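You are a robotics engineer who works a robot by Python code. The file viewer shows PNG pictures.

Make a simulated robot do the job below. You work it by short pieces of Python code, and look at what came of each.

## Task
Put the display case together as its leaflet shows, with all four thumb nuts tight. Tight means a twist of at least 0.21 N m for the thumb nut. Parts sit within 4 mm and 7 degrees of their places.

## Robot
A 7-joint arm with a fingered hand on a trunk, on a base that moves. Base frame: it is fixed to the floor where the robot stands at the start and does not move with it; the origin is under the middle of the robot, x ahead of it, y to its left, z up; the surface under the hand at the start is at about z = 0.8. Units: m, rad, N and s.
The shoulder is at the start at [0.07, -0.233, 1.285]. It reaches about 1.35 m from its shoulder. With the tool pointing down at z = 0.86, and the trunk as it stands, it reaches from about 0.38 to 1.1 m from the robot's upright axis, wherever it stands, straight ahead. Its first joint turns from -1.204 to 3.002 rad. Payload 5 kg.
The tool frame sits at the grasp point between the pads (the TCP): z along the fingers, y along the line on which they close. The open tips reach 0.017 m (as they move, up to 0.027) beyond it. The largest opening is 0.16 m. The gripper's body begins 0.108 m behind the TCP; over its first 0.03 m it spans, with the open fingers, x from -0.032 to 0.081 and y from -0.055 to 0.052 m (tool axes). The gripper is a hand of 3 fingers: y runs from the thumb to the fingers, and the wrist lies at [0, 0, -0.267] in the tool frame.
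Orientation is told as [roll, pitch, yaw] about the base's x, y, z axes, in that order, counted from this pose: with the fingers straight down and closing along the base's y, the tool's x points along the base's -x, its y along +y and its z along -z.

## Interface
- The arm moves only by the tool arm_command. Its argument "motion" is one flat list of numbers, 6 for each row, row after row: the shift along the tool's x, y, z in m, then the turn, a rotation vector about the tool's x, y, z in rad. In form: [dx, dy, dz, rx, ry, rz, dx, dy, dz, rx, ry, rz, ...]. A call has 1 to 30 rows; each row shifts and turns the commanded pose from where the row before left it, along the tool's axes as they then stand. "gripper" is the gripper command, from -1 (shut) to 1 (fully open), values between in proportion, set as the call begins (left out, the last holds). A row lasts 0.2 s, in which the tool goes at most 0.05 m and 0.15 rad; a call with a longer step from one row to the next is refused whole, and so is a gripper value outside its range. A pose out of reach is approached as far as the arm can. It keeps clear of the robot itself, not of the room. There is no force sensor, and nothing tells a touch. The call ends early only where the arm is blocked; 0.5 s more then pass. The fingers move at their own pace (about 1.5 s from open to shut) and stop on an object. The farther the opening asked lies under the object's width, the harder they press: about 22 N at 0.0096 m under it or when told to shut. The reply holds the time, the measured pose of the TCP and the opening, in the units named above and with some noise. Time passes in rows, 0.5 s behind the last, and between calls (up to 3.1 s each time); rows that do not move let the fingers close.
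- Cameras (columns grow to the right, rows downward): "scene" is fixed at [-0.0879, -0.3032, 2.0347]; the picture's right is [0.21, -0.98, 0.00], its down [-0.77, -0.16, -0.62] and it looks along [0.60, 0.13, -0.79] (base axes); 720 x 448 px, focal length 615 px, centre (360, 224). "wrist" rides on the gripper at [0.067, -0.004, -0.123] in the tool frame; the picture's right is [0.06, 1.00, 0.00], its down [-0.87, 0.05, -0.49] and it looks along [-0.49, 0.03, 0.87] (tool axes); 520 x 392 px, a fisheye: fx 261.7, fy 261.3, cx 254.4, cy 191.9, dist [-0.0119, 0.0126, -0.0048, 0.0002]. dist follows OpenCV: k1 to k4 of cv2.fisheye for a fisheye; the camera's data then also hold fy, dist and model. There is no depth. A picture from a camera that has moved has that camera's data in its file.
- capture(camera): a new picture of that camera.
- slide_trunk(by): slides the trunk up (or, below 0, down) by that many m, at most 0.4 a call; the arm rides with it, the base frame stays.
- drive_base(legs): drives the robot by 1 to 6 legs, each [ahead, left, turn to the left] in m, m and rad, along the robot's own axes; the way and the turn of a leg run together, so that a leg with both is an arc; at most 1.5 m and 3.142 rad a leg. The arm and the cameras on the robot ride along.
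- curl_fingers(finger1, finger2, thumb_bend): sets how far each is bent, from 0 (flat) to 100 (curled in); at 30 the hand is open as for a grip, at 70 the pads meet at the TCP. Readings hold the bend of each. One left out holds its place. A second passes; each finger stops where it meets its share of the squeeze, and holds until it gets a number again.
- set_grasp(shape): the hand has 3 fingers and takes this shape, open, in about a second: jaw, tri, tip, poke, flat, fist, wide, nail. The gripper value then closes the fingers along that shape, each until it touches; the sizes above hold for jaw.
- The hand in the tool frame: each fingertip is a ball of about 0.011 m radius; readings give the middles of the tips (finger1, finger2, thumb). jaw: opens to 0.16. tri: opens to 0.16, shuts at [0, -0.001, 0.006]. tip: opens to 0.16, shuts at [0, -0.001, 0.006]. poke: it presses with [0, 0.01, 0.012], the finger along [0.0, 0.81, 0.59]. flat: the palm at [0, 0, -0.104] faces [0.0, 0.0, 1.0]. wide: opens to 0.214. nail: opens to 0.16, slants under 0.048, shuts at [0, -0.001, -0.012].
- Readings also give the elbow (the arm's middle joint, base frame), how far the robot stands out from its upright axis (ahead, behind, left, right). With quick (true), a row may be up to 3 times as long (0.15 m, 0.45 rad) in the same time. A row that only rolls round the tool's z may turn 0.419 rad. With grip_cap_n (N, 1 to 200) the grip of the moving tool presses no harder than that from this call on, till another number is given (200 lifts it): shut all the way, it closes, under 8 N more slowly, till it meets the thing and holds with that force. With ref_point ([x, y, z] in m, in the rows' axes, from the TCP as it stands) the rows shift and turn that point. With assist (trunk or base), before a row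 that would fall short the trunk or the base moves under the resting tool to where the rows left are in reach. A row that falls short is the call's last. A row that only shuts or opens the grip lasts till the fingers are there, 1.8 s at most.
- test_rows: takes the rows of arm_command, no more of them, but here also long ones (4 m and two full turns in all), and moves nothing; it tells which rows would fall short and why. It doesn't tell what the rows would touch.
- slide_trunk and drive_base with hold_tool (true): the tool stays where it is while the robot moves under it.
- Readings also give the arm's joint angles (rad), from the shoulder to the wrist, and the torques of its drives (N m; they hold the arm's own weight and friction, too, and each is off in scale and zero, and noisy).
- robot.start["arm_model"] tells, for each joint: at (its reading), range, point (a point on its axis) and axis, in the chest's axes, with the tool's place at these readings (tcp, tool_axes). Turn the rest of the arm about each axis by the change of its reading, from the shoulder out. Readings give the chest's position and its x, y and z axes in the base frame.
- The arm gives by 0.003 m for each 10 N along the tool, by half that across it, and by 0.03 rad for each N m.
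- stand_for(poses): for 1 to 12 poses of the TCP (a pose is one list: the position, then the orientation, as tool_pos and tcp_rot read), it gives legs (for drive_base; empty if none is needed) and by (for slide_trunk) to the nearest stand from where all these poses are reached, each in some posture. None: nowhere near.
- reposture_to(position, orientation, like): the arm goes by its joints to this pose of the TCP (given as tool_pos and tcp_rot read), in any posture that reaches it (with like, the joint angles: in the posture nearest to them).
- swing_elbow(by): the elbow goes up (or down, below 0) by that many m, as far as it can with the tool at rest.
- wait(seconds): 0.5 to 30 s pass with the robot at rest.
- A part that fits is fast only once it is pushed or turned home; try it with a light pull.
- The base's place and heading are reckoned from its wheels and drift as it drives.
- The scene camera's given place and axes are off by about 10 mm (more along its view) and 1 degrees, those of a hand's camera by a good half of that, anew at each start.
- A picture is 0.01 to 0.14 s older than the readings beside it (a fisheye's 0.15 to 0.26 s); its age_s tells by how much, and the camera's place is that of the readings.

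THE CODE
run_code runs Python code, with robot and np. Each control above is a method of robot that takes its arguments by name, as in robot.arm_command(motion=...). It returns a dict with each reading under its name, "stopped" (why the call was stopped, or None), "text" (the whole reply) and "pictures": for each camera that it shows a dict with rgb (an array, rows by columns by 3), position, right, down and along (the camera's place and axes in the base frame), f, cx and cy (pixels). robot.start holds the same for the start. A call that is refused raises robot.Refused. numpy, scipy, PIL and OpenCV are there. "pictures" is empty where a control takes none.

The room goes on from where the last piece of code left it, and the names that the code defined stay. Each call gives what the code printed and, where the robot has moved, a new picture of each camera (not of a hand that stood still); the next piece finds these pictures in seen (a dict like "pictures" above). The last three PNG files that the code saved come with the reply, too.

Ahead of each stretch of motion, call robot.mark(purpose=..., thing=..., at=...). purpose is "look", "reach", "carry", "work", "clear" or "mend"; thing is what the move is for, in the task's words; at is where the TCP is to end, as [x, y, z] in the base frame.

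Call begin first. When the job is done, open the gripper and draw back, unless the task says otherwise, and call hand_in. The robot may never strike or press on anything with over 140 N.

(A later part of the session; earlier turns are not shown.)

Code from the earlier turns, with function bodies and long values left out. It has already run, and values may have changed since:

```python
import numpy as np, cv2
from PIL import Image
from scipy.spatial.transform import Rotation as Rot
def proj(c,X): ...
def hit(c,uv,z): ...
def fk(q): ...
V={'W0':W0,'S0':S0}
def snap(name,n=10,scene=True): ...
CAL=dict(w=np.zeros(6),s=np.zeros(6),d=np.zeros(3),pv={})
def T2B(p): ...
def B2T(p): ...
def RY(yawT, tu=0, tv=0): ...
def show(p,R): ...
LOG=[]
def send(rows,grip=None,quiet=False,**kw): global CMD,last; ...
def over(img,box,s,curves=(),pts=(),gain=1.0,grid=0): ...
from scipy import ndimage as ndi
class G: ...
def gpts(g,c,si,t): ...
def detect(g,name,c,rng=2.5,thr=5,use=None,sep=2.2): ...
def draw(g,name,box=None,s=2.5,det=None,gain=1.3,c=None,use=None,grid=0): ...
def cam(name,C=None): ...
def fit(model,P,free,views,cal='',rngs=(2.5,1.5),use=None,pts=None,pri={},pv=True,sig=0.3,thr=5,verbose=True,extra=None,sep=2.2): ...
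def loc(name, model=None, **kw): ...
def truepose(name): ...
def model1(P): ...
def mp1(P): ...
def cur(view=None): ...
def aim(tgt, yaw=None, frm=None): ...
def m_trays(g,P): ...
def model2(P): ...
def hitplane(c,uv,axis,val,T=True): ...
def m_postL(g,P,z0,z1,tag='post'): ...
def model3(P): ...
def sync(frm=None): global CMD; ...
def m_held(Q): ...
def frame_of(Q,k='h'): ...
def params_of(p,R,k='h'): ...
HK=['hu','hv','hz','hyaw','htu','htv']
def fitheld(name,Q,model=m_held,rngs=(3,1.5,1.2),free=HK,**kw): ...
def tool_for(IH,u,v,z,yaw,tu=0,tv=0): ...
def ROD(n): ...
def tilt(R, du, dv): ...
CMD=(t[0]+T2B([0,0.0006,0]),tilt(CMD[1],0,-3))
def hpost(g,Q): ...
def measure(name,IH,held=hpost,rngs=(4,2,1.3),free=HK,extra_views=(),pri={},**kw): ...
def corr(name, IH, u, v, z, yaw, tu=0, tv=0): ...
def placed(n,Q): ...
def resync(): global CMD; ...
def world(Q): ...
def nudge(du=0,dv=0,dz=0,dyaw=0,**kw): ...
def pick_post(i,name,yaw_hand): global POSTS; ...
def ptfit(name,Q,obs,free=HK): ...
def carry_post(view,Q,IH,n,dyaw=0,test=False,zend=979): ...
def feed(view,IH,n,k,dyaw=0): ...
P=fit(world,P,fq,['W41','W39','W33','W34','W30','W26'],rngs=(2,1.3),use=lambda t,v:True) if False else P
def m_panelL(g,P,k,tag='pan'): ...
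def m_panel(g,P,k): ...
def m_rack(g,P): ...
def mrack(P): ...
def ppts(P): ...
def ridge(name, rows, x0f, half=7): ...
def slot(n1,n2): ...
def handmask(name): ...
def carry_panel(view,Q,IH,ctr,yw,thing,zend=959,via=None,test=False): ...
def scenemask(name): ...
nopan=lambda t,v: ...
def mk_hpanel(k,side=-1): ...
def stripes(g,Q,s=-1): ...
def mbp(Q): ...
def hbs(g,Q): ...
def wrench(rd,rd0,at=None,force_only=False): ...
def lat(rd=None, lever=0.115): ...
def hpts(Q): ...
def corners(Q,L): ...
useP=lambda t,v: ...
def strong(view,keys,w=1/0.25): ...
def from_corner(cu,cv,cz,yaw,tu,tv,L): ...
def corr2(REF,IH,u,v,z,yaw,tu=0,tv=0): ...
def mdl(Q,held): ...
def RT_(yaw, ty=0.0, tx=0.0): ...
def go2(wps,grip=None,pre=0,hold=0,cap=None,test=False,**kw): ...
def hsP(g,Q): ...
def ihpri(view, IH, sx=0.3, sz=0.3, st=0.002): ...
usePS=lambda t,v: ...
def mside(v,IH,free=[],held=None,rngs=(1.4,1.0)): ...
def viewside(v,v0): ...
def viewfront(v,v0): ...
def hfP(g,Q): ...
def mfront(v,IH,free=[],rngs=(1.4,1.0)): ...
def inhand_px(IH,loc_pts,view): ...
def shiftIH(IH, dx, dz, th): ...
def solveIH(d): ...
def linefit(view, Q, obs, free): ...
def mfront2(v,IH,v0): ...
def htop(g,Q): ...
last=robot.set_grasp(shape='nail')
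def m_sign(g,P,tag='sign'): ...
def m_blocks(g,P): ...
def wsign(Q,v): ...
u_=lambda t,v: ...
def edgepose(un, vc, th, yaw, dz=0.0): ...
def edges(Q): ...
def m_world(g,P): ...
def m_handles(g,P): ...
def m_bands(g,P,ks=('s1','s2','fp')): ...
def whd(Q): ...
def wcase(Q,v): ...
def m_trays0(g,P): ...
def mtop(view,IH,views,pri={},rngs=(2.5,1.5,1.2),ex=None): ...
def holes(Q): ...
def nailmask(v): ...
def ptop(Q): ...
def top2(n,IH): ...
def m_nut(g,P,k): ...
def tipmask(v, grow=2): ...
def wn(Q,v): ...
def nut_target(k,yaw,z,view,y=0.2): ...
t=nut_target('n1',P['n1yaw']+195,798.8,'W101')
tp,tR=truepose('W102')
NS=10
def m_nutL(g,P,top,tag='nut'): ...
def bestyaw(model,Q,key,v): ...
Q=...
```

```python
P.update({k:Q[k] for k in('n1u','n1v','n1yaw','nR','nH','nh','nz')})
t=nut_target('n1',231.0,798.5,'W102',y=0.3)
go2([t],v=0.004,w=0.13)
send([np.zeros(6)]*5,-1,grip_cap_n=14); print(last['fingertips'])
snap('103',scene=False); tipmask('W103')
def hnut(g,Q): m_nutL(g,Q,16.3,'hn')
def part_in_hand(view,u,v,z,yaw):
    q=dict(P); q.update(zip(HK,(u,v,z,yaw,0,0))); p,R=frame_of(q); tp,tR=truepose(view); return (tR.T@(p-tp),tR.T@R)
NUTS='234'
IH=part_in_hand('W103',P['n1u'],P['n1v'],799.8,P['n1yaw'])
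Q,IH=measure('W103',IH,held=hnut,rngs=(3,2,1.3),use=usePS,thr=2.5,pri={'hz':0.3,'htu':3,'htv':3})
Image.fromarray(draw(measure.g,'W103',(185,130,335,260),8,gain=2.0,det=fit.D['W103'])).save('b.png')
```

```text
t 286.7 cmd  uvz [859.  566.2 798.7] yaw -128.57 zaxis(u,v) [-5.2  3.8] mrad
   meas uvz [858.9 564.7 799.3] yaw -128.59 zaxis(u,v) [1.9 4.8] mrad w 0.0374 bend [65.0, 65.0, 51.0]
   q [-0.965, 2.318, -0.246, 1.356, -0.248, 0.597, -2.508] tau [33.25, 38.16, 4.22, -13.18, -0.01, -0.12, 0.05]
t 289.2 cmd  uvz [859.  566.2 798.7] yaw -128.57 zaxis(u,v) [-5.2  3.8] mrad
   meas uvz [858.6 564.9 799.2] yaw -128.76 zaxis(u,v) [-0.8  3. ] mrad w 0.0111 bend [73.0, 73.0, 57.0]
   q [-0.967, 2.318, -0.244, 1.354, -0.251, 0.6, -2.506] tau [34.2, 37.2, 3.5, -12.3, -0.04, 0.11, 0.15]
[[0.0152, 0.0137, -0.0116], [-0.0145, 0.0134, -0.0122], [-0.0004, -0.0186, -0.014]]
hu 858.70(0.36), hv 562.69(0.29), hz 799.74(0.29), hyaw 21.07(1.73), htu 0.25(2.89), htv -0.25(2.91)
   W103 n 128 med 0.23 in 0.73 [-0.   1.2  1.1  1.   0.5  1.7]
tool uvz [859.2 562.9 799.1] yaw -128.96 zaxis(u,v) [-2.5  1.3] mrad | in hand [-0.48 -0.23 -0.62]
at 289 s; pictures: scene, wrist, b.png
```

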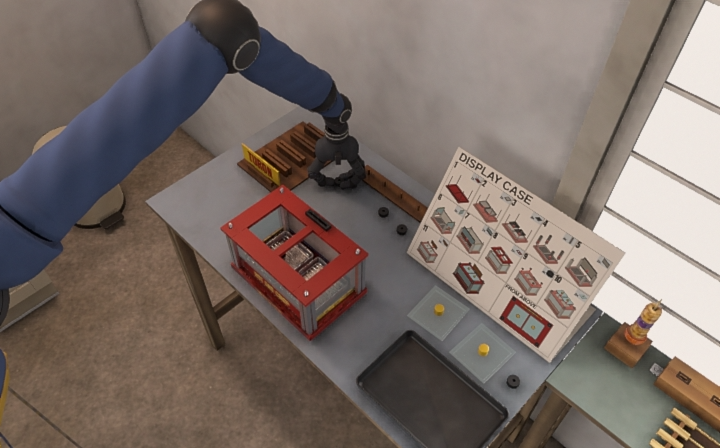

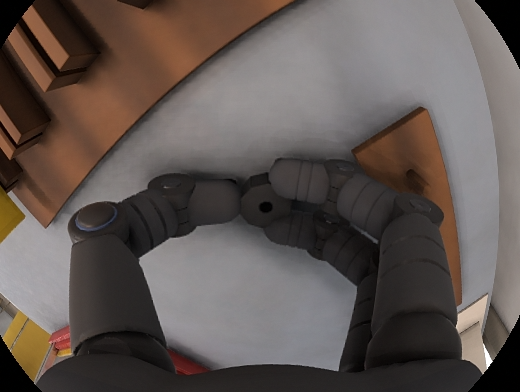

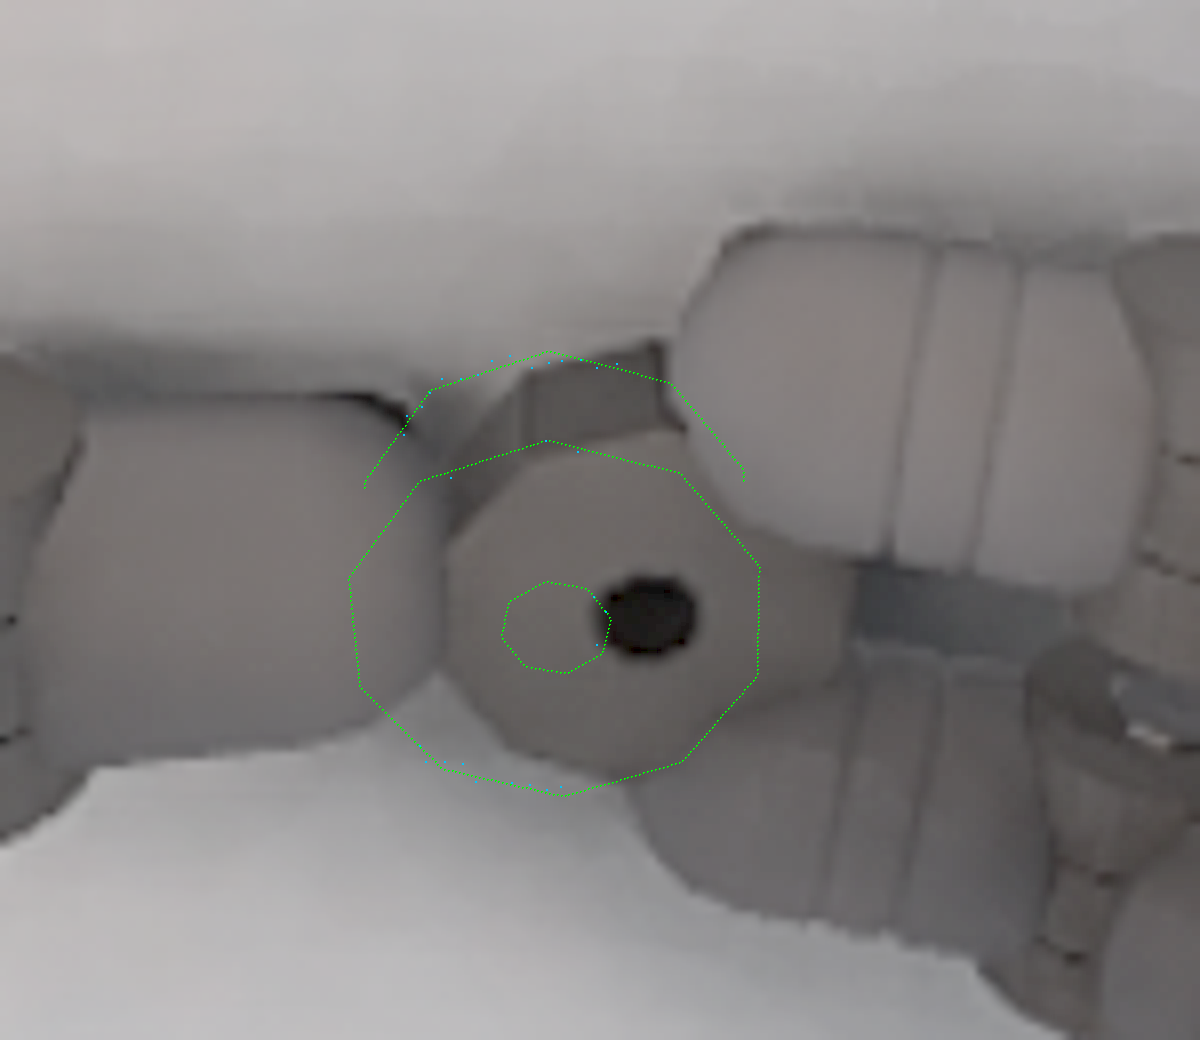

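```python
import inspect
print({k:round(float(v),2) for k,v in P.items() if k[0] in 'nt' or k in('ra','rb','rz')})
print(CAL)
print(V['W103'].keys())
Image.fromarray(over(V['W103']['rgb'],(130,100,400,330),3.5,gain=1.4)).save('/tmp/a.png')
print([k for k in V.keys()][-12:])
import os; print(sorted(os.listdir('/tmp'))[:80])
```

```text
5.30243838e-03, -4.84826637e-04]), 'W32': array([-0.00146702,  0.00047675,  0.00134431,  0.00045835,  0.0039748 ,
       -0.00030814]), 'W33': array([ 0.00078249,  0.0004529 , -0.00048639, -0.00013952,  0.0015968 ,
       -0.00108131]), 'W34': array([ 5.22836633e-04,  9.54436061e-05, -7.82594559e-04, -5.79795586e-04,
        2.67129240e-04, -2.32897340e-03]), 'W35': array([ 0.00020712,  0.00028593, -0.00094343,  0.00037948, -0.0013237 ,
       -0.000623  ]), 'W36': array([0.00032908, 0.00051162, 0.00111038, 0.0004287 , 0.00181494,
       0.00118111]), 'W37': array([-1.42691754e-03, -1.30081588e-03,  1.60133798e-03, -5.20574140e-05,
        1.27662623e-03, -6.36645629e-04]), 'W38': array([-0.00190519,  0.00054392, -0.00019455, -0.0008097 , -0.0018137 ,
       -0.00146099]), 'W39': array([-0.0011106 , -0.00140799, -0.0007728 ,  0.00191493,  0.00167008,
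       -0.00025327]), 'W40': array([-6.42956512e-05, -4.32733545e-06, -3.47212226e-04,  2.09173540e-03,
        3.83973306e-03,  7.25313411e-04]), 'W41': array([-0.00044579,  0.00018803,  0.00078972,  0.0013635 ,  0.00038888,
        0.00079955]), 'W42': array([-1.32117688e-03, -1.76110870e-04,  3.48114446e-04, -2.97897265e-04,
       -2.42744480e-03,  3.14069786e-05]), 'W44': array([-0.00068978,  0.00014183,  0.00129623, -0.00027688,  0.00070066,
       -0.000771  ]), 'W45': array([-0.00152903,  0.0004796 ,  0.00156441,  0.00205949,  0.00123906,
       -0.00215011]), 'W46': array([-0.00142327,  0.00042395,  0.00089977,  0.00147009,  0.00069676,
       -0.00305567]), 'W47': array([-0.00084379,  0.00153262,  0.00069546,  0.00175304,  0.00256344,
       -0.00151314]), 'W48': array([-0.00084236,  0.00240829,  0.00052888,  0.00243188, -0.00135966,
       -0.00224407]), 'W49': array([-0.00219972,  0.00138121,  0.00045114,  0.00211764,  0.00262087,
       -0.00086301]), 'W50': array([-0.00080286,  0.00134212,  0.00121004,  0.00022022,  0.00040557,
       -0.0004185 ]), 'W52': array([ 0.00034111, -0.00067248, -0.00052928, -0.00298062, -0.00085151,
        0.00245795]), 'W53': array([-1.44476512e-03,  7.90658963e-05,  2.05243111e-03,  6.72092391e-04,
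        1.06017292e-03, -1.42196944e-03]), 'W54': array([-0.00185978,  0.0007646 ,  0.00104755, -0.00042628,  0.00269198,
       -0.00188484]), 'W55': array([-0.00021956,  0.00112872,  0.00109856,  0.00098181, -0.00151323,
        0.00054712]), 'W56': array([-0.00055156,  0.00080645, -0.00089794,  0.00041818, -0.00105582,
        0.0004305 ]), 'W57': array([ 0.00023658, -0.00034566, -0.00014015,  0.00096539, -0.00113666,
        0.00253589]), 'W58': array([-5.38700341e-05, -2.95989885e-04,  6.75479062e-04,  1.13970753e-03,
       -4.13244206e-04,  1.58572326e-03]), 'W59': array([-8.41084861e-04,  1.02844917e-03,  8.31740258e-05, -2.04438870e-03,
       -1.68613536e-04,  1.12771899e-03]), 'W60': array([-1.29572465e-03,  5.38796855e-04,  2.73570052e-05, -6.90391047e-05,
       -4.96238333e-04,  1.84685686e-05]), 'W61': array([-1.74318449e-03, -9.55037780e-05,  9.70334563e-04,  1.02102507e-03,
        3.86235065e-04,  1.16311673e-03]), 'W62': array([-0.00071246, -0.00052238,  0.00032807,  0.00071535,  0.00044466,
        0.00111811]), 'W63': array([-1.58765367e-03,  1.24347039e-04, -2.09755417e-05,  1.31133475e-03,
        2.98888994e-04,  2.71779467e-05]), 'W64': array([-4.01401222e-04, -6.61970384e-04,  1.46016771e-05,  6.25854691e-04,
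        5.05902856e-04, -7.44281616e-04]), 'W65': array([-0.00175681, -0.00041833,  0.00067425,  0.00213132,  0.0012815 ,
       -0.00032717]), 'W66': array([ 2.50444843e-04,  1.47323951e-03, -3.03310795e-05, -1.28134589e-03,
       -5.12781637e-04,  5.14946904e-05]), 'W67': array([-1.65998208e-03,  1.75428674e-03,  1.77765921e-05, -1.87338769e-03,
       -8.86500043e-04,  5.98139742e-04]), 'W68': array([-1.03695416e-03,  6.92391215e-04, -1.19651637e-03, -5.91620727e-04,
        9.89668347e-05,  5.02699734e-05]), 'W69': array([-2.44015580e-04,  7.95981129e-04, -3.31051592e-04, -5.11307414e-04,
       -6.05438372e-05, -4.10457163e-04]), 'W70': array([-0.00149593, -0.00011014,  0.00096805,  0.00106951,  0.00043105,
       -0.00096171]), 'W71': array([-0.00184364,  0.00143006, -0.0002963 ,  0.00071495,  0.00023363,
        0.00062284]), 'W72': array([-1.54351058e-03, -8.64520395e-05,  1.51118343e-03, -9.48083437e-04,
       -1.43610730e-03, -1.36792196e-03]), 'W73': array([ 0.00037407,  0.00117259,  0.00171619,  0.00068881, -0.001206  ,
       -0.00320669]), 'W74': array([-0.0018664 , -0.0006758 ,  0.00048631,  0.00052464,  0.00108416,
       -0.00069029]), 'W75': array([-0.00072114, -0.00099906,  0.0017655 , -0.00056058, -0.00099398,
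       -0.00096658]), 'W76': array([-0.00185653, -0.00023526,  0.00096287, -0.0004622 ,  0.00344452,
        0.00059875]), 'W77': array([ 0.00038041, -0.00018525,  0.00077905, -0.00102517,  0.0003353 ,
       -0.00126011]), 'W78': array([-0.00193738,  0.00069423,  0.00162785,  0.00081145,  0.00026166,
       -0.00110179]), 'W79': array([-0.00140089,  0.00091953,  0.0006118 ,  0.00163764,  0.00162751,
       -0.00133112]), 'W80': array([-1.52584947e-03, -3.53372701e-04,  2.06238602e-03, -8.08442356e-04,
        3.28217531e-05,  1.24376718e-03]), 'W81': array([-1.53579434e-03, -3.58025467e-04,  2.06832947e-03, -8.22440432e-04,
        7.76318391e-05,  1.24878098e-03]), 'W82': array([-0.00166658,  0.00037367,  0.00168692,  0.00051832,  0.00174188,
        0.00114695]), 'W83': array([-0.00079393, -0.00058202,  0.00240902, -0.00057495,  0.00103667,
        0.00075326]), 'W84': array([-0.00034074, -0.00039969,  0.00154885, -0.00063364, -0.0020372 ,
       -0.00136512]), 'W85': array([-1.42444543e-03,  9.97835826e-05,  9.00338430e-04,  6.92133559e-04,
        1.54659559e-04, -1.13539907e-03]), 'W86': array([-9.73539398e-04, -2.65177215e-05,  2.14517440e-03, -2.63030843e-04,
       -1.89124572e-03,  3.07893500e-04]), 'W87': array([-1.08369465e-03,  8.93128983e-05,  9.49362930e-04,  8.84245197e-04,
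        1.97357823e-03,  1.29638789e-03]), 'W88': array([-0.00115046, -0.00091135,  0.00188083, -0.0010612 , -0.00158948,
       -0.00169444]), 'W89': array([-0.00145909, -0.00106568,  0.00139771,  0.00078303, -0.0008922 ,
       -0.00059041]), 'W90': array([-0.0009106 , -0.00107841,  0.00068447,  0.00160571,  0.00072745,
       -0.00149311]), 'W91': array([-6.31712634e-04,  7.55262134e-05,  1.03615057e-03, -9.13030648e-04,
       -8.32835840e-04, -7.16262885e-05]), 'W92': array([-0.00150649, -0.0003255 ,  0.00130366, -0.00022622, -0.00135597,
       -0.00083131]), 'W93': array([-8.24662065e-05, -5.77127212e-04,  7.15242601e-04,  4.30523405e-04,
        2.10559299e-04, -7.37412942e-04]), 'W94': array([-0.00093044,  0.00096514,  0.00022455, -0.00210824,  0.00032011,
       -0.00092612]), 'W95': array([-0.00173684,  0.00050857,  0.00111242, -0.00142919, -0.00153769,
       -0.00136735]), 'W96': array([-0.00185959, -0.00055033,  0.00130535, -0.00058594,  0.00106146,
       -0.00299911]), 'W97': array([-0.00172295, -0.00059463,  0.00066882, -0.00011765,  0.0001075 ,
       -0.00095853]), 'W98': array([-0.00080448, -0.00055804,  0.0007961 , -0.00049949,  0.00178185,
       -0.00198534]), 'W99': array([-0.00158952, -0.00025438,  0.00109263, -0.00062301, -0.00067189,
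       -0.00066615]), 'W100': array([-0.00026525,  0.00119359, -0.00032248, -0.00175571,  0.00091577,
        0.00088726]), 'W101': array([-0.00115963,  0.00053766,  0.00057495,  0.00025477,  0.00121984,
       -0.00109713]), 'W102': array([2.64705630e-04, 9.12372061e-05, 1.84190544e-03, 1.09832170e-04,
       1.43380099e-03, 1.64544773e-04]), 'W103': array([-4.74295274e-06,  1.18859706e-03,  1.13277562e-03,  9.70014868e-04,
        5.39388465e-04,  1.65452580e-03])}, 'k': array([ 0.00307604,  0.00058918, -0.00236291, -0.0010877 , -0.00014178])}
dict_keys(['position', 'right', 'down', 'along', 'f', 'cx', 'cy', 'fy', 'dist', 'model', 'age_s', 'rgb', 'rd', 'mask'])
['W97', 'S97', 'W98', 'S98', 'W99', 'S99', 'W100', 'S100', 'W101', 'S101', 'W102', 'W103']
['a.png']
at 289 s; pictures: a.png
```

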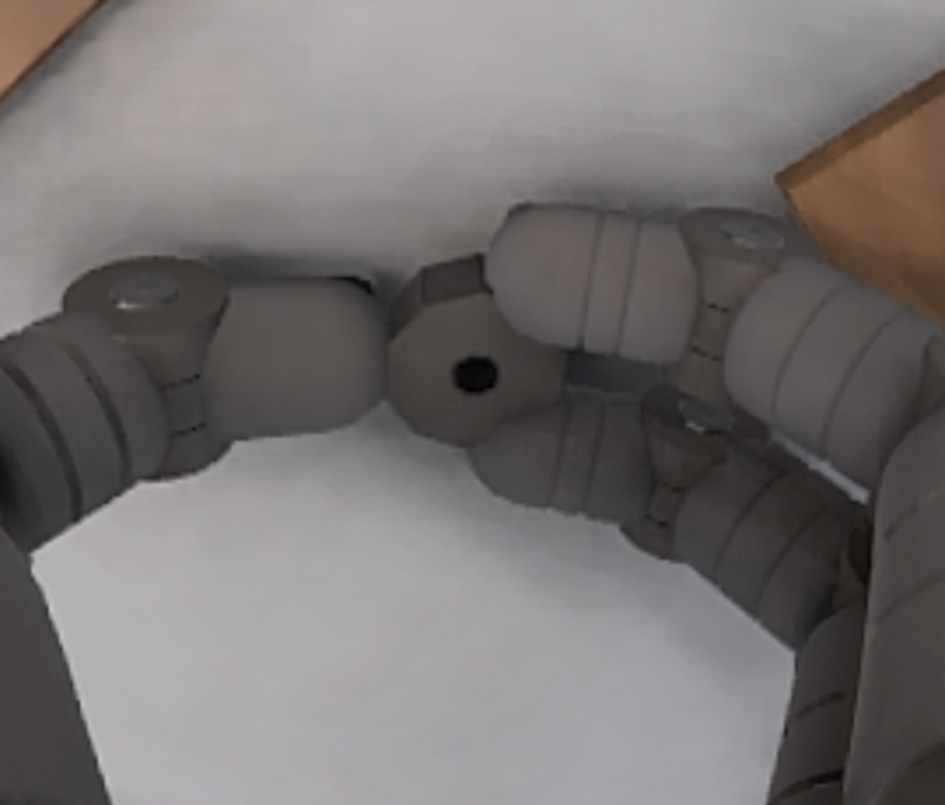

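```python
c=cam('W103'); tp,tR=truepose('W103')
h=hit(c,np.array([265.6,206.5]),0.8162); print(B2T(h)*1e3, tR.T@(h-tp)*1e3)
ft=np.array(V['W103']['rd']['fingertips'])
cur_=[]
for f in ft:
    X=tp+tR@f; d=X-c['position']; d/=np.linalg.norm(d); a=np.cross(d,[0,0,1]); a/=np.linalg.norm(a); b=np.cross(d,a)
    t=np.linspace(0,6.29,40); cur_.append(proj(c,X+0.011*(np.cos(t)[:,None]*a+np.sin(t)[:,None]*b)))
t=np.linspace(0,6.29,40)
cur_.append((proj(c,h+0.01368*np.c_[np.cos(t),np.sin(t),0*t]),1))
cur_.append((proj(c,h+0.01368*np.c_[np.cos(t),np.sin(t),0*t]-[0,0,0.0126]),2))
Image.fromarray(over(V['W103']['rgb'],(180,130,360,280),5.5,curves=cur_,gain=1.8)).save('/tmp/a.png')
Image.fromarray(over(V['W103']['rgb'],(180,130,360,280),5.5,gain=1.8)).save('/tmp/b.png')
print({k:round(float(v),2) for k,v in P.items() if k[0] in 'nt' or k in('ra','rb','rz')})
```

```text
[864.14668183 560.10629555 816.2       ] [  0.91642761   5.58843555 -17.09500067]
{'ra': 74.97, 'rb': 124.95, 'tu': 577.0, 'tv': 400.2, 'tyaw': 180.9, 'tA': 91.87, 'tB': 141.81, 'tz': 960.2, 'tz0': 950.7, 'tabu': 449.67, 'tabv': 872.91, 'tabyaw': 0.9, 'n1u': 858.7, 'n1v': 563.96, 'n2u': 870.83, 'n2v': 402.42, 'n3u': 862.28, 'n3v': 329.43, 'n4u': 733.69, 'n4v': -117.65, 'nR': 13.68, 'nz': 816.14, 'nh': 3.6, 'nH': 12.58, 'n1yaw': 15.01, 'n2yaw': 0.0, 'n3yaw': 0.0, 'n4yaw': 0.0}
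at 289 s; pictures: a.png, b.png
```

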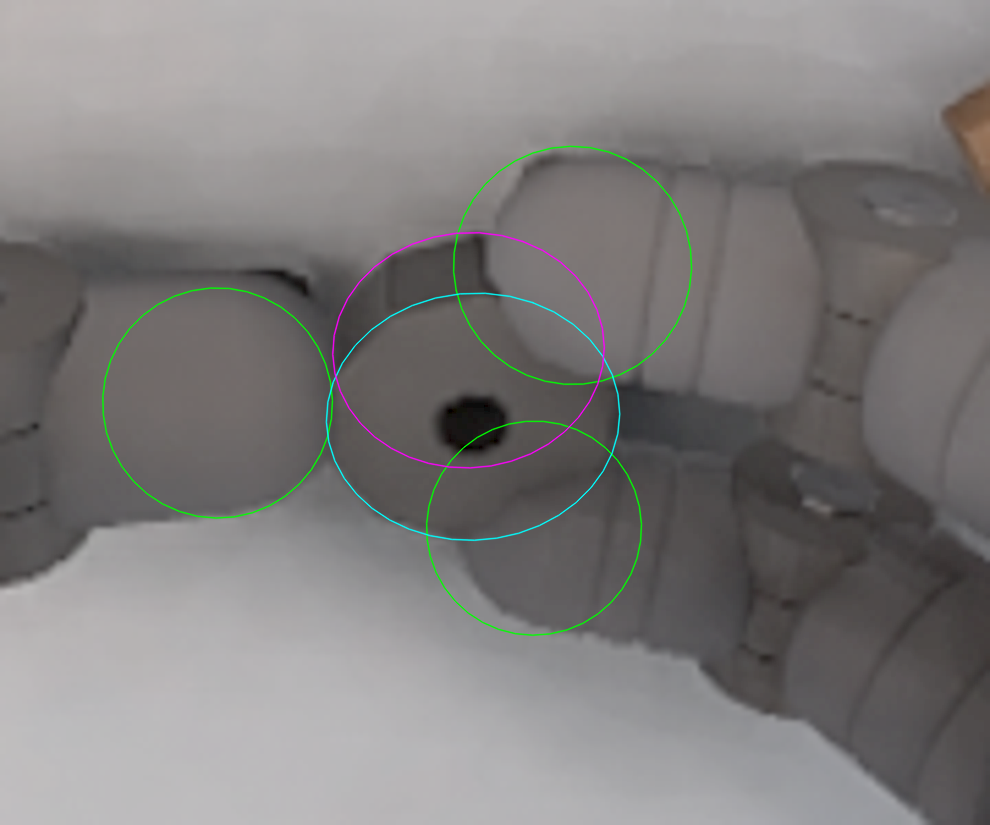

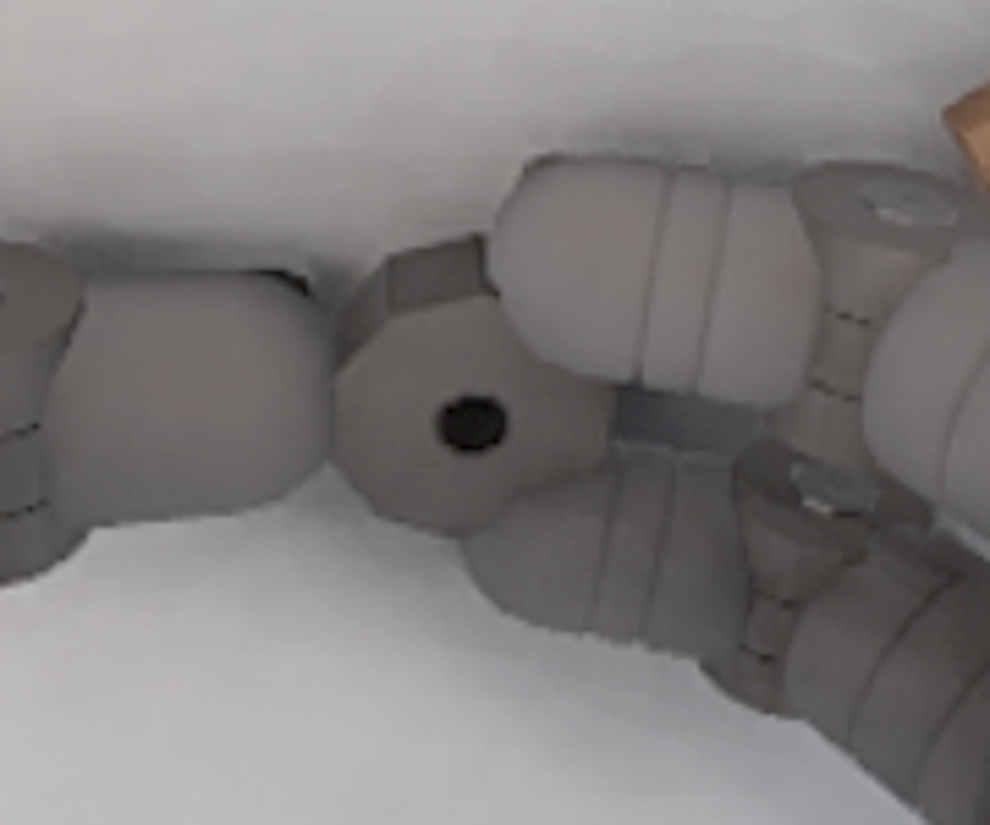

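```python
hb=B2T(h)*1e3
IH=part_in_hand('W103',hb[0],hb[1],799.8,15.)
Q=dict(P); Q.update(zip(HK,(hb[0],hb[1],799.8,15.,0,0)))
y=bestyaw(lambda q:mdl(q,hnut),Q,'hyaw','W103'); print(y)
IH=part_in_hand('W103',hb[0],hb[1],799.8,y)
Q,IH=measure('W103',IH,held=hnut,rngs=(2,1.3),use=usePS,pri=dict(hz=0.3,htu=10,htv=10))
Image.fromarray(draw(measure.g,'W103',(180,130,360,280),5.5,det=fit.D['W103'],gain=1.8)).save('/tmp/a.png')
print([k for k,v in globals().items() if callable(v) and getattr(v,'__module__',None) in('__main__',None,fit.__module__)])
for kw in [dict(),dict(ref_point=[0.0009,0.0056,0])]:
    try: print(robot.test_rows(motion=[0,0,0,0,0,0.41]*3,**kw)['text'])
    except Exception as e: print('ERR',e)
```

```text
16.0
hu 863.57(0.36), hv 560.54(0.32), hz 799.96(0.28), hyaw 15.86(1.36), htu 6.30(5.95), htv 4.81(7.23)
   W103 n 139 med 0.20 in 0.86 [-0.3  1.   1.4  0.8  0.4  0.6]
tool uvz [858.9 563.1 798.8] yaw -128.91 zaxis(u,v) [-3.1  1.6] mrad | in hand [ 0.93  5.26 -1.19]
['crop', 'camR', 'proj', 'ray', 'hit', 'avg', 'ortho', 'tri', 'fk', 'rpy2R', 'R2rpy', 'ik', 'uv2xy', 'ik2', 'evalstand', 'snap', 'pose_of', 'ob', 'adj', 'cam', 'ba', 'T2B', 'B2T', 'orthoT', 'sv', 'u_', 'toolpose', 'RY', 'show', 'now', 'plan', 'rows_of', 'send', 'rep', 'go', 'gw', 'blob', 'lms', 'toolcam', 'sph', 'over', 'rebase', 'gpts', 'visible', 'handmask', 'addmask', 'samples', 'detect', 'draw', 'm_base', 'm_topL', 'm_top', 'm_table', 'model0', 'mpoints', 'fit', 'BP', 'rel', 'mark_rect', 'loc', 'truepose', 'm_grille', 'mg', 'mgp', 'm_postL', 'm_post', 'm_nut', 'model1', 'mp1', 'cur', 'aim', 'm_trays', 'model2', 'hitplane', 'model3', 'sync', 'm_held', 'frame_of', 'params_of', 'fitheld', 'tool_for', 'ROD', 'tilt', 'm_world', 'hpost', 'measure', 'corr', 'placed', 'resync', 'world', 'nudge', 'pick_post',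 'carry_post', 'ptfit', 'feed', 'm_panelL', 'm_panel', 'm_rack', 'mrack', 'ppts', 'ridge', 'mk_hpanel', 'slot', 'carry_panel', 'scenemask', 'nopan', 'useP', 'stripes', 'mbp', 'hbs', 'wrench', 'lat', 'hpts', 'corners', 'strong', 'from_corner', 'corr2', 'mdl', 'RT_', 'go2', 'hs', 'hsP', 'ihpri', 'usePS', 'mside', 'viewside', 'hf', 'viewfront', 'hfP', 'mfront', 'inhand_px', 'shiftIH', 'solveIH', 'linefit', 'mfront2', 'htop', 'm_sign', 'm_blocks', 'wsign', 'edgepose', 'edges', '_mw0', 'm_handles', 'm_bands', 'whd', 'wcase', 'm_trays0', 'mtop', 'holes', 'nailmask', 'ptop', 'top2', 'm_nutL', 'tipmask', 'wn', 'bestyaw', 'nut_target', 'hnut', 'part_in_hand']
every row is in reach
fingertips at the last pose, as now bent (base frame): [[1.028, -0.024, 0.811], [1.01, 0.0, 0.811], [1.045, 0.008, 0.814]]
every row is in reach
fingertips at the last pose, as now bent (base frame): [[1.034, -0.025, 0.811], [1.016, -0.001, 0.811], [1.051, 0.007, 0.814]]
at 289 s; pictures: scene, wrist, a.png
```

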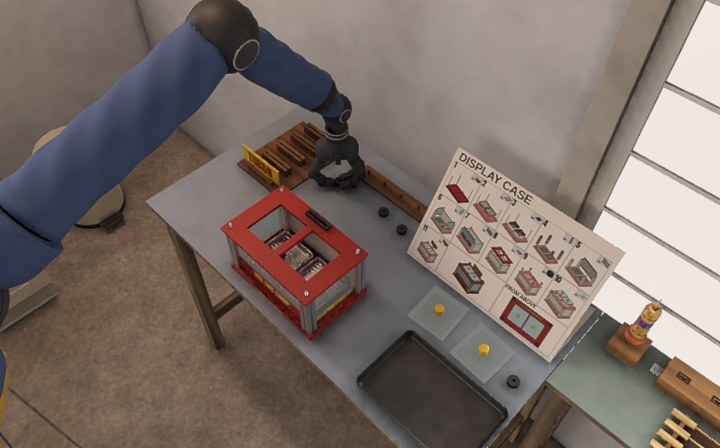

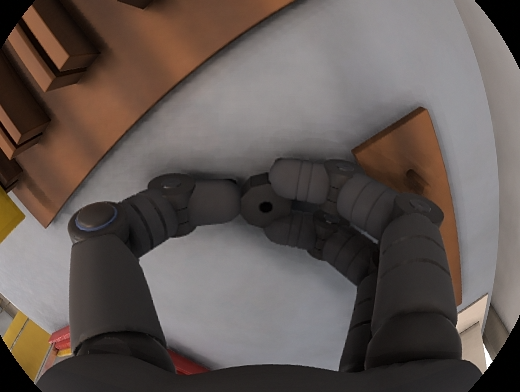

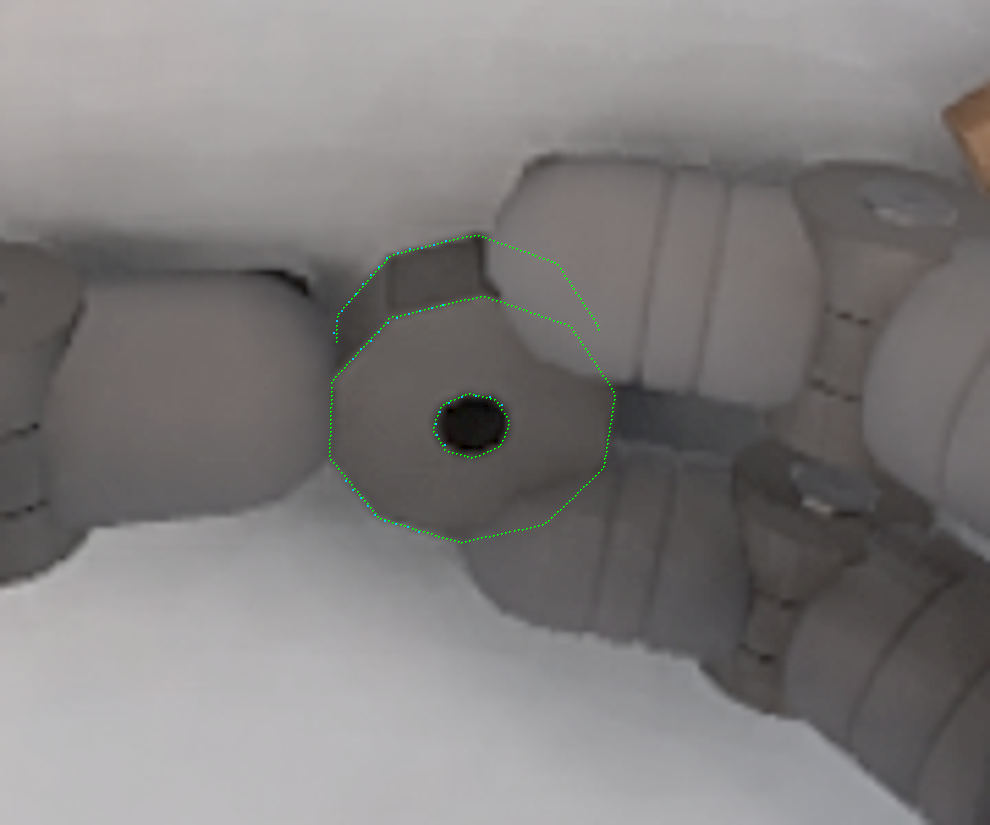

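```python
def qpred(pos,R,rd=None,n=20):
    rd=rd or last; q=np.array(rd['joint angles'],float); Rc=np.array(rd['chest axes']).T; pc=np.array(rd['chest position'])
    p0,R0_,_,_=fk(q); p1=Rc.T@(T2B(pos)-pc); R1=Rc.T@R; rv=Rot.from_matrix(R1@R0_.T).as_rotvec()
    for s in np.linspace(0,1,n+1)[1:]:
        pt=p0+(p1-p0)*s; Rt=Rot.from_rotvec(rv*s).as_matrix()@R0_
        for it in range(3):
            p,Rr,ps,ax=fk(q); J=np.vstack([np.cross(ax,p-ps).T,ax.T]); e=np.r_[pt-p,Rot.from_matrix(Rt@Rr.T).as_rotvec()]
            q=q+np.linalg.pinv(J)@e
    return q.round(2)
for yaw in (231,240,250): print(yaw,qpred(np.array([0.650,0.526,1.0]),RY(yaw)))
print([ (j['range']) for j in robot.start['arm_model']['joints']] if 'joints' in robot.start['arm_model'] else robot.start['arm_model'])
for L in LOG[-60::4]:
    print(show(*L['cmd']),L['rd']['joint angles'],L['rd'].get("joints allow a turn about the tool's z of"))
```

```text
231 [-0.33  2.49 -0.57  1.98 -0.36  0.48 -2.48]
240 [-0.35  2.52 -0.58  1.98 -0.31  0.48 -2.62]
250 [-0.37  2.55 -0.61  1.98 -0.26  0.49 -2.78]
{'at': [-0.38327, 2.18725, 0.36198, 2.02999, -1.21841, 0.45571, 0.77353], 'range': [[-1.15192, 2.96706], [-0.40143, 2.56563], [-2.56563, 2.56563], [0.03491, 2.51327], [-1.46608, 1.46608], [-2.00713, 2.00713], [-3.00197, 3.00197]], 'point': [[0.0661, -0.1384, 0.0015], [0.0661, -0.2263, 0.002], [0.1023, -0.3633, 0.0931], [0.2235, -0.6752, 0.3029], [0.5776, -0.4687, 0.1877], [0.607, -0.4992, 0.1035], [0.6073, -0.4998, 0.0485]], 'axis': [[0.0, -1.0, 0.0054], [-0.9285, 0.002, 0.3712], [0.2146, -0.813, 0.5412], [-0.0455, 0.5452, 0.8371], [0.6248, -0.6382, 0.4497], [0.7158, 0.6983, -0.0035], [0.005, -0.0101, -0.9999]], 'slides': [False, False, False, False, False, False, False], 'tcp': [0.6083, -0.5019, -0.1632], 'tool_axes':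 [[-1.0, 0.0005, -0.005], [0.0006, 0.9999, -0.0101], [0.005, -0.0101, -0.9999]]}
uvz [830.5 727.1 922.6] yaw -89.05 zaxis(u,v) [71.7  0.4] mrad [-0.927, 2.206, 0.394, 1.374, -0.99, 0.394, 2.854] [0.175, -6.283]
uvz [ 578.3  275.3 1059.6] yaw 0.72 zaxis(u,v) [ 2.1 90.4] mrad [0.63, 2.334, -1.044, 2.061, -0.979, 0.445, 0.965] [2.094, -4.014]
uvz [777.4 739.8 923.5] yaw -89.29 zaxis(u,v) [73.4  4.7] mrad [-0.885, 2.182, 0.415, 1.513, -1.009, 0.325, 2.946] [0.175, -6.283]
uvz [ 501.3  416.6 1061.1] yaw -89.31 zaxis(u,v) [88.  -6.7] mrad [0.572, 2.217, -0.709, 2.36, -1.154, 0.25, 2.964] [0.0, -5.934]
uvz [502.  415.2 945.6] yaw -89.31 zaxis(u,v) [88.  -6.7] mrad [0.539, 2.082, -0.904, 2.354, -1.052, 0.012, 2.958] [0.0, -5.934]
uvz [580.5 712.1 818. ] yaw -0.15 zaxis(u,v) [ 0.4 40.9] mrad [-0.838, 2.133, 0.253, 1.95, -0.796, 0.106, 1.681] [1.396, -4.887]
uvz [582.  713.2 804.4] yaw -0.26 zaxis(u,v) [-7.1 -0.7] mrad [-0.892, 2.171, 0.269, 1.927, -0.798, 0.117, 1.698] [1.396, -4.887]
uvz [582.  713.  798.3] yaw -0.26 zaxis(u,v) [-7.1 -0.7] mrad [-0.902, 2.171, 0.271, 1.922, -0.791, 0.113, 1.696] [1.396, -4.887]
uvz [582.  713.  805.8] yaw -0.26 zaxis(u,v) [-7.1 -0.7] mrad [-0.887, 2.168, 0.267, 1.927, -0.799, 0.119, 1.695] [1.396, -4.887]
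uvz [580.1 720.2 796.4] yaw -1.13 zaxis(u,v) [-3.   0.1] mrad [-0.913, 2.182, 0.281, 1.92, -0.787, 0.11, 1.719] [1.396, -4.887]
uvz [628.1 722.5 811.4] yaw 1.10 zaxis(u,v) [167.3  -2.6] mrad [-0.892, 2.206, 0.258, 1.92, -0.796, -0.038, 1.7] [1.396, -4.887]
uvz [629.  722.6 804.1] yaw 0.93 zaxis(u,v) [137.7  39.5] mrad [-0.892, 2.171, 0.255, 1.908, -0.763, -0.019, 1.658] [1.396, -4.887]
uvz [575.2 398.6 976.3] yaw -178.98 zaxis(u,v) [ -4.9 -44.5] mrad [0.01, 2.351, -0.764, 2.155, -0.628, 0.312, -1.808] [4.887, -1.222]
uvz [578.4 398.4 959.9] yaw -179.66 zaxis(u,v) [-24.2 -18. ] mrad [0.007, 2.318, -0.784, 2.135, -0.604, 0.314, -1.813] [4.887, -1.222]
uvz [857. 565. 832.] yaw -160.00 zaxis(u,v) [  7.5 -18. ] mrad [-0.881, 2.264, -0.159, 1.377, -0.473, 0.578, -2.089] [5.411, -1.396]
at 289 s; pictures: none, as the robot has not moved
```

```python
REF=(CMD,truepose('W103'))
r=ROD('BL'); print(r)
NY=15.86+(250-231.09)
q,R=corr2(REF,IH,r[0],r[1],1003,NY); print(q*1e3,show(T2B(q),R))
robot.mark(purpose='carry',thing='thumb nut',at=[float(x) for x in T2B(q)])
p0=B2T(CMD[0])
wps=[(p0+[0,0,0.022],CMD[1]),(np.array([0.845,0.562,0.93]),RY(238)),(np.array([0.76,0.545,1.015]),RY(245)),(q,R)]
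go2(wps,v=[0.008,0.045,0.045,0.04],blend=[0.0,0.06,0.05],hold=2)
snap('104'); tipmask('W104')
Q,IH=measure('W104',IH,held=hnut,rngs=(3,2,1.3),use=usePS,pri=dict(htu=10,htv=10),extra=ihpri('W104',IH,1,0.5,0.02))
Image.fromarray(draw(measure.g,'W104',(100,60,420,300),3.2,det=fit.D['W104'],gain=1.5)).save('/tmp/a.png')
```

```text
[650.09440208 526.10270598]
[ 644.94460358  530.13196825 1001.68744294] uvz [ 644.9  530.1 1001.7] yaw -109.66 zaxis(u,v) [ 0.4 -2.5] mrad
t 292.3 cmd  uvz [ 644.9  530.1 1001.7] yaw -109.66 zaxis(u,v) [ 0.4 -2.5] mrad
   meas uvz [ 645.7  529.3 1000.7] yaw -109.57 zaxis(u,v) [ 7.6 -3.9] mrad w 0.0105 bend [73.0, 73.0, 57.0]
   q [-0.26, 2.424, -0.499, 2.004, -0.511, 0.442, -2.85] tau [20.16, 52.19, 8.18, -10.43, 0.02, 0.0, 0.07]
hu 649.51(0.18), hv 527.91(0.25), hz 1000.32(0.41), hyaw 34.35(1.31), htu -1.11(5.77), htv 3.26(7.23)
   W104 n 1230 med 0.26 in 0.71 [ 0.1 -0.7  0.5  1.4 -1.7 -0.8]
tool uvz [644.3 528.4 998.9] yaw -109.77 zaxis(u,v) [ 4.5 -2.3] mrad | in hand [ 1.32  5.11 -1.39]
at 292 s; pictures: scene, wrist, a.png
```

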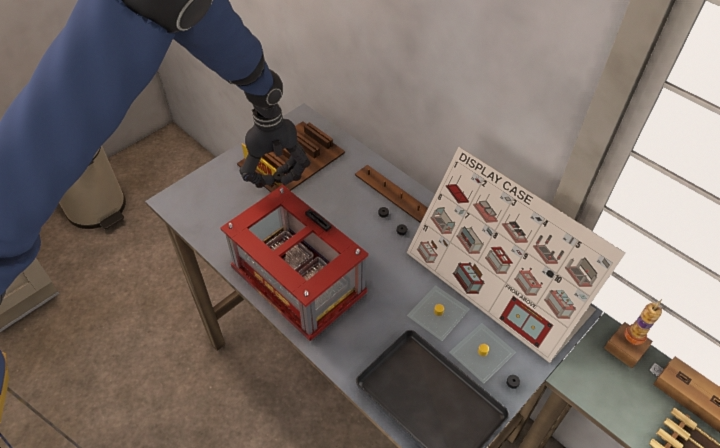

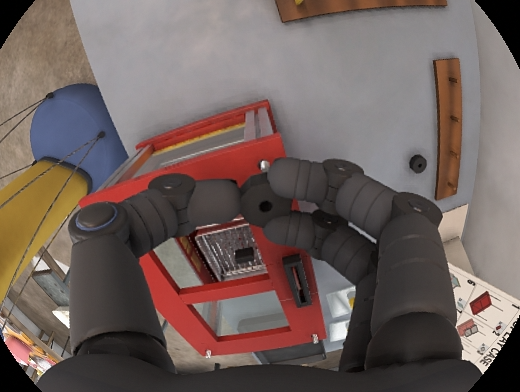

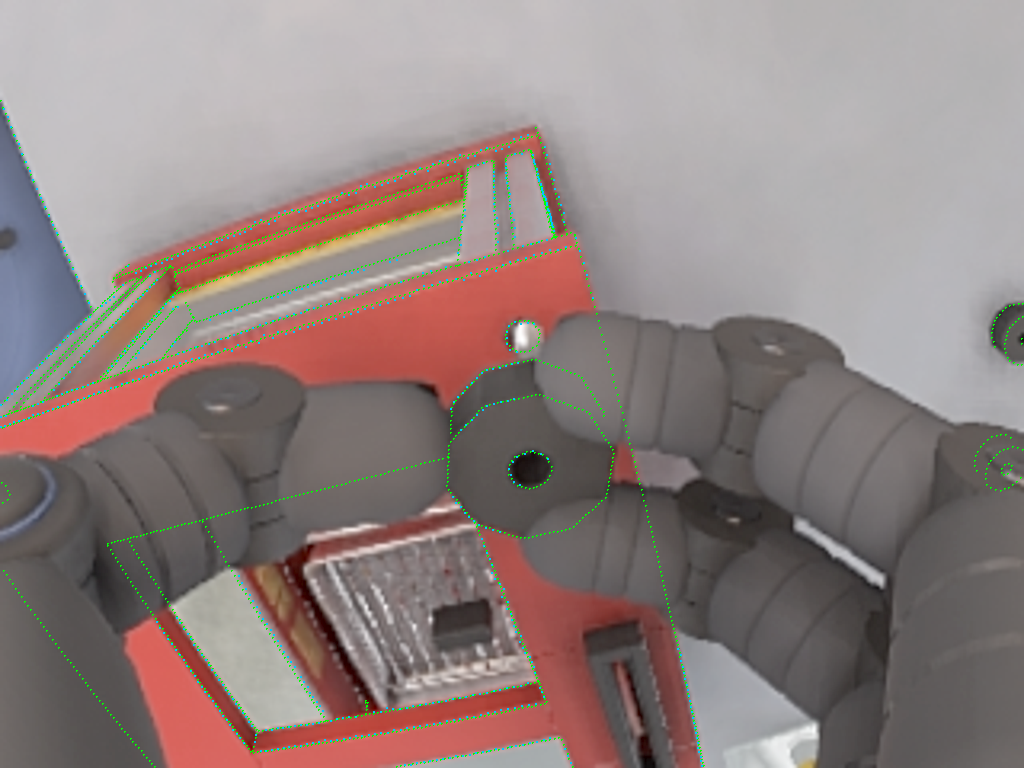

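```python
c=cam('W104'); t=np.linspace(0,6.29,30); cv_=[]
for n in ('BL','BR','FR'):
    r=ROD(n)
    for z,k in((960.2,0),(972,1)):
        cv_.append((proj(c,np.array([T2B(np.array([r[0]+3*np.cos(a),r[1]+3*np.sin(a),z])*1e-3) for a in t])),k))
a=over(V['W104']['rgb'],(243,148,285,184),12,curves=cv_); b=over(V['W104']['rgb'],(243,148,285,184),12)
c2=over(V['W104']['rgb'],(295,320,337,356),12,curves=cv_); d=over(V['W104']['rgb'],(275,250,317,310),12)[:432*2]
Image.fromarray(np.vstack([np.hstack([a,b]),np.hstack([c2,over(V['W104']['rgb'],(295,320,337,356),12)])])).save('/tmp/a.png')
Image.fromarray(over(V['W104']['rgb'],(265,245,330,315),12,gain=1.5)).save('/tmp/b.png')
```

```text
at 292 s; pictures: a.png, b.png
```

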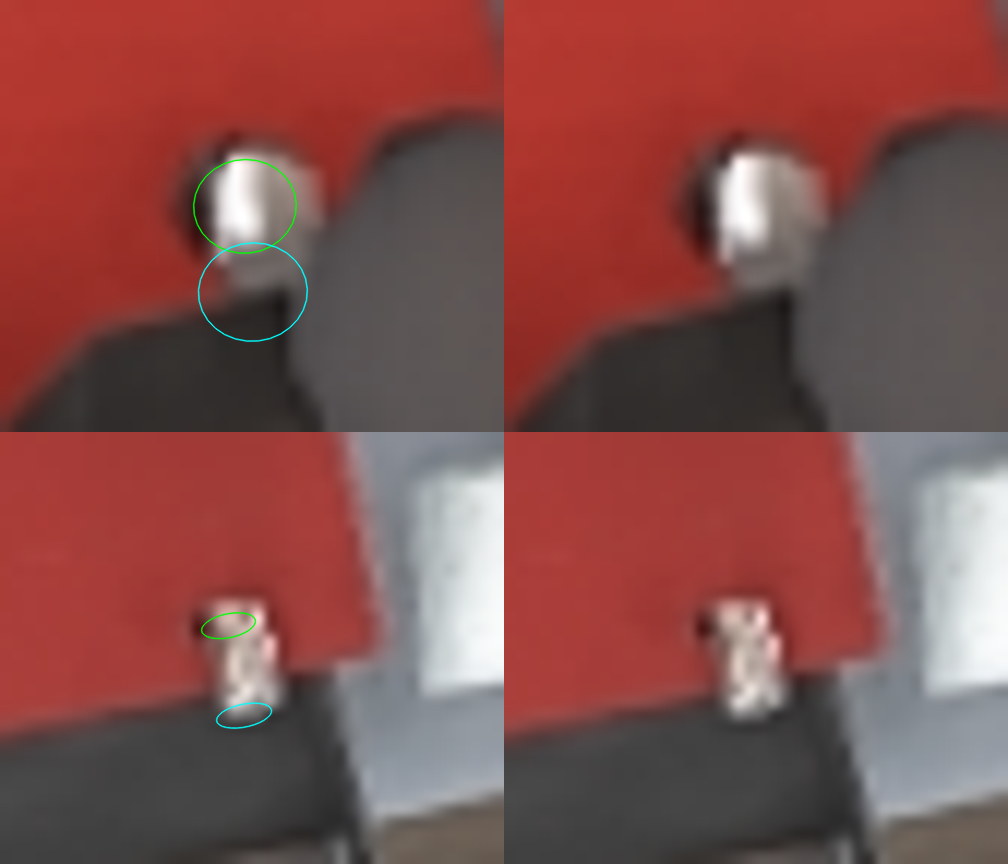

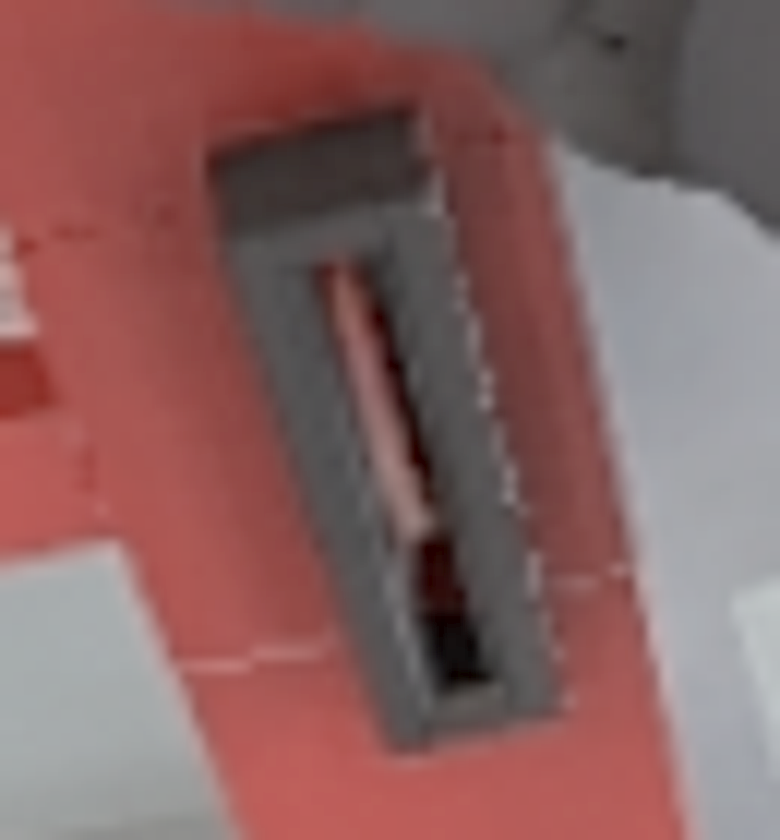

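```python
Q2=fit(lambda q:mdl(q,hnut),Q,['tu','tv','tyaw','tz','hu','hv','hz','hyaw'],['W104'],rngs=(2,1.3),use=usePS,pri=dict(tz=(960.2,0.3)),extra=ihpri('W104',IH,1,0.5,0.02))
c=cam('W104'); print('rod',B2T(hit(c,np.array([264.9,163.9]),Q2['tz']*1e-3))*1e3, show(*truepose('W104')))
print('rod BR',B2T(hit(c,np.array([295+243/12-.5,320+615/12-36-.5]),Q2['tz']*1e-3))*1e3, ROD('BR'))
im=V['W104']['rgb'].astype(int)
print(im[157:174,256:273,1])
```

```text
tu 576.27(0.15), tv 400.43(0.18), tyaw 180.80(0.05), tz 960.08(0.14), hu 649.04(0.19), hv 528.14(0.27), hz 1000.56(0.44), hyaw 34.05(1.29)
   W104 n 1231 med 0.21 in 0.79 [-0.7 -0.7  0.4  1.1  0.   0.8]
rod [651.18206125 526.33467926 960.07582749] uvz [643.8 528.5 999. ] yaw -109.80 zaxis(u,v) [ 6.7 -3.2] mrad
rod BR [655.26276536 277.42406916 960.07582749] [654.01319559 276.22422015]
[[ 50  48  49  49  49  49  51  51  51  51  51  50  47  45  47  46  46]
 [ 49  48  50  52  53  52  49  53  53  54  54  49  47  46  46  47  47]
 [ 47  47  50  55  55  46  34  52  59  57  53  50  47  46  45  46  49]
 [ 46  48  50  60  57  42  78  96  95  81  71  61  51  46  44  45  50]
 [ 48  52  48  62  61  66 226 218 178 141 129  87  62  48  44  47  51]
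 [ 48  51  55  55  85 163 249 228 181 145 149 131 104  73  45  49  51]
 [ 50  53  46  45  94 200 251 224 175 139 138 134 114  81  46  52  57]
 [ 49  49  39  33  87 209 251 231 180 134 128 131 115  85  49  56  64]
 [ 47  41  37  23  74 206 250 247 197 132 124 126 116  91  54  60  69]
 [ 48  39  35  23  76 205 242 251 208 127 119 111 108  96  63  69  75]
 [ 49  48  33  18  60 168 192 218 183 118 115 108  94  79  69  74  78]
 [ 48  50  39  24  61 159 140 150 135 104 105 109  94  77  74  77  79]
 [ 47  47  46  35  62 133 103  99  98  97  99 106  94  78  77  79  81]
 [ 44  44  46  49  53  66  91 100 103 104 101  98  86  74  77  79  82]
 [ 45  47  45  47  54  62  86 102 102  92  82  89  83  76  79  81  82]
 [ 50  50  52  56  61  63  65  67  64  53  43  68  77  78  80  81  83]
 [ 57  55  55  55  55  55  47  44  40  34  25  60  76  79  80  82  83]]
at 292 s; pictures: none, as the robot has not moved
```

```python
for k in('tu','tv','tyaw','tz'): P[k]=Q2[k]
RODT={'BL':np.array([651.2,526.35])}
p,R=frame_of(Q2); tp,tR=truepose('W104'); IH=(tR.T@(p-tp),tR.T@R); print(IH[0]*1e3)
def nut_to(REF,off,u,v,z,yaw):
    # commanded pose that puts the point off (tool axes) at u,v,z with the tool upright at that yaw
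    (cp,cR),(tp,tR)=REF; R=RY(yaw); tgt=T2B(np.array([u,v,z])*1e-3)-R@off
    return B2T(cp+tgt-tp),R@tR.T@cR
REF=(CMD,truepose('W104'))
q,R=nut_to(REF,IH[0],*RODT['BL'],974.5,250.2); print(show(T2B(q),R))
go2([(q+[0,0,0.008],R),(q,R)],v=[0.012,0.005],blend=0.003,hold=2)
snap('105',scene=False); tipmask('W105')
Q,IH=measure('W105',IH,held=hnut,rngs=(3,2,1.3),use=usePS,pri=dict(htu=10,htv=10),extra=ihpri('W105',IH,1,0.5,0.02))
Image.fromarray(draw(measure.g,'W105',(100,60,420,300),3.2,det=fit.D['W105'],gain=1.5)).save('/tmp/a.png')
```

```text
[ 1.4328231   5.08625128 -1.57253922]
uvz [647.1 528.3 975.7] yaw -109.66 zaxis(u,v) [-6.4  1.7] mrad
t 293.6 cmd  uvz [647.1 528.3 975.7] yaw -109.66 zaxis(u,v) [-6.4  1.7] mrad
   meas uvz [648.3 528.  974.3] yaw -109.62 zaxis(u,v) [-1.1  1.3] mrad w 0.0105 bend [73.0, 73.0, 57.0]
   q [-0.293, 2.393, -0.492, 1.991, -0.499, 0.419, -2.855] tau [21.26, 53.83, 8.33, -9.05, 0.04, -0.13, 0.09]
hu 650.66(0.18), hv 526.74(0.25), hz 975.74(0.41), hyaw 32.72(1.22), htu 1.42(5.70), htv 17.21(7.03)
   W105 n 1155 med 0.22 in 0.79 [-1.1 -0.1  1.3  0.1 -0.9  0.1]
tool uvz [645.4 527.1 974. ] yaw -109.81 zaxis(u,v) [-4.6  2.1] mrad | in hand [ 1.48  5.1  -1.75]
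at 294 s; pictures: scene, wrist, a.png
```

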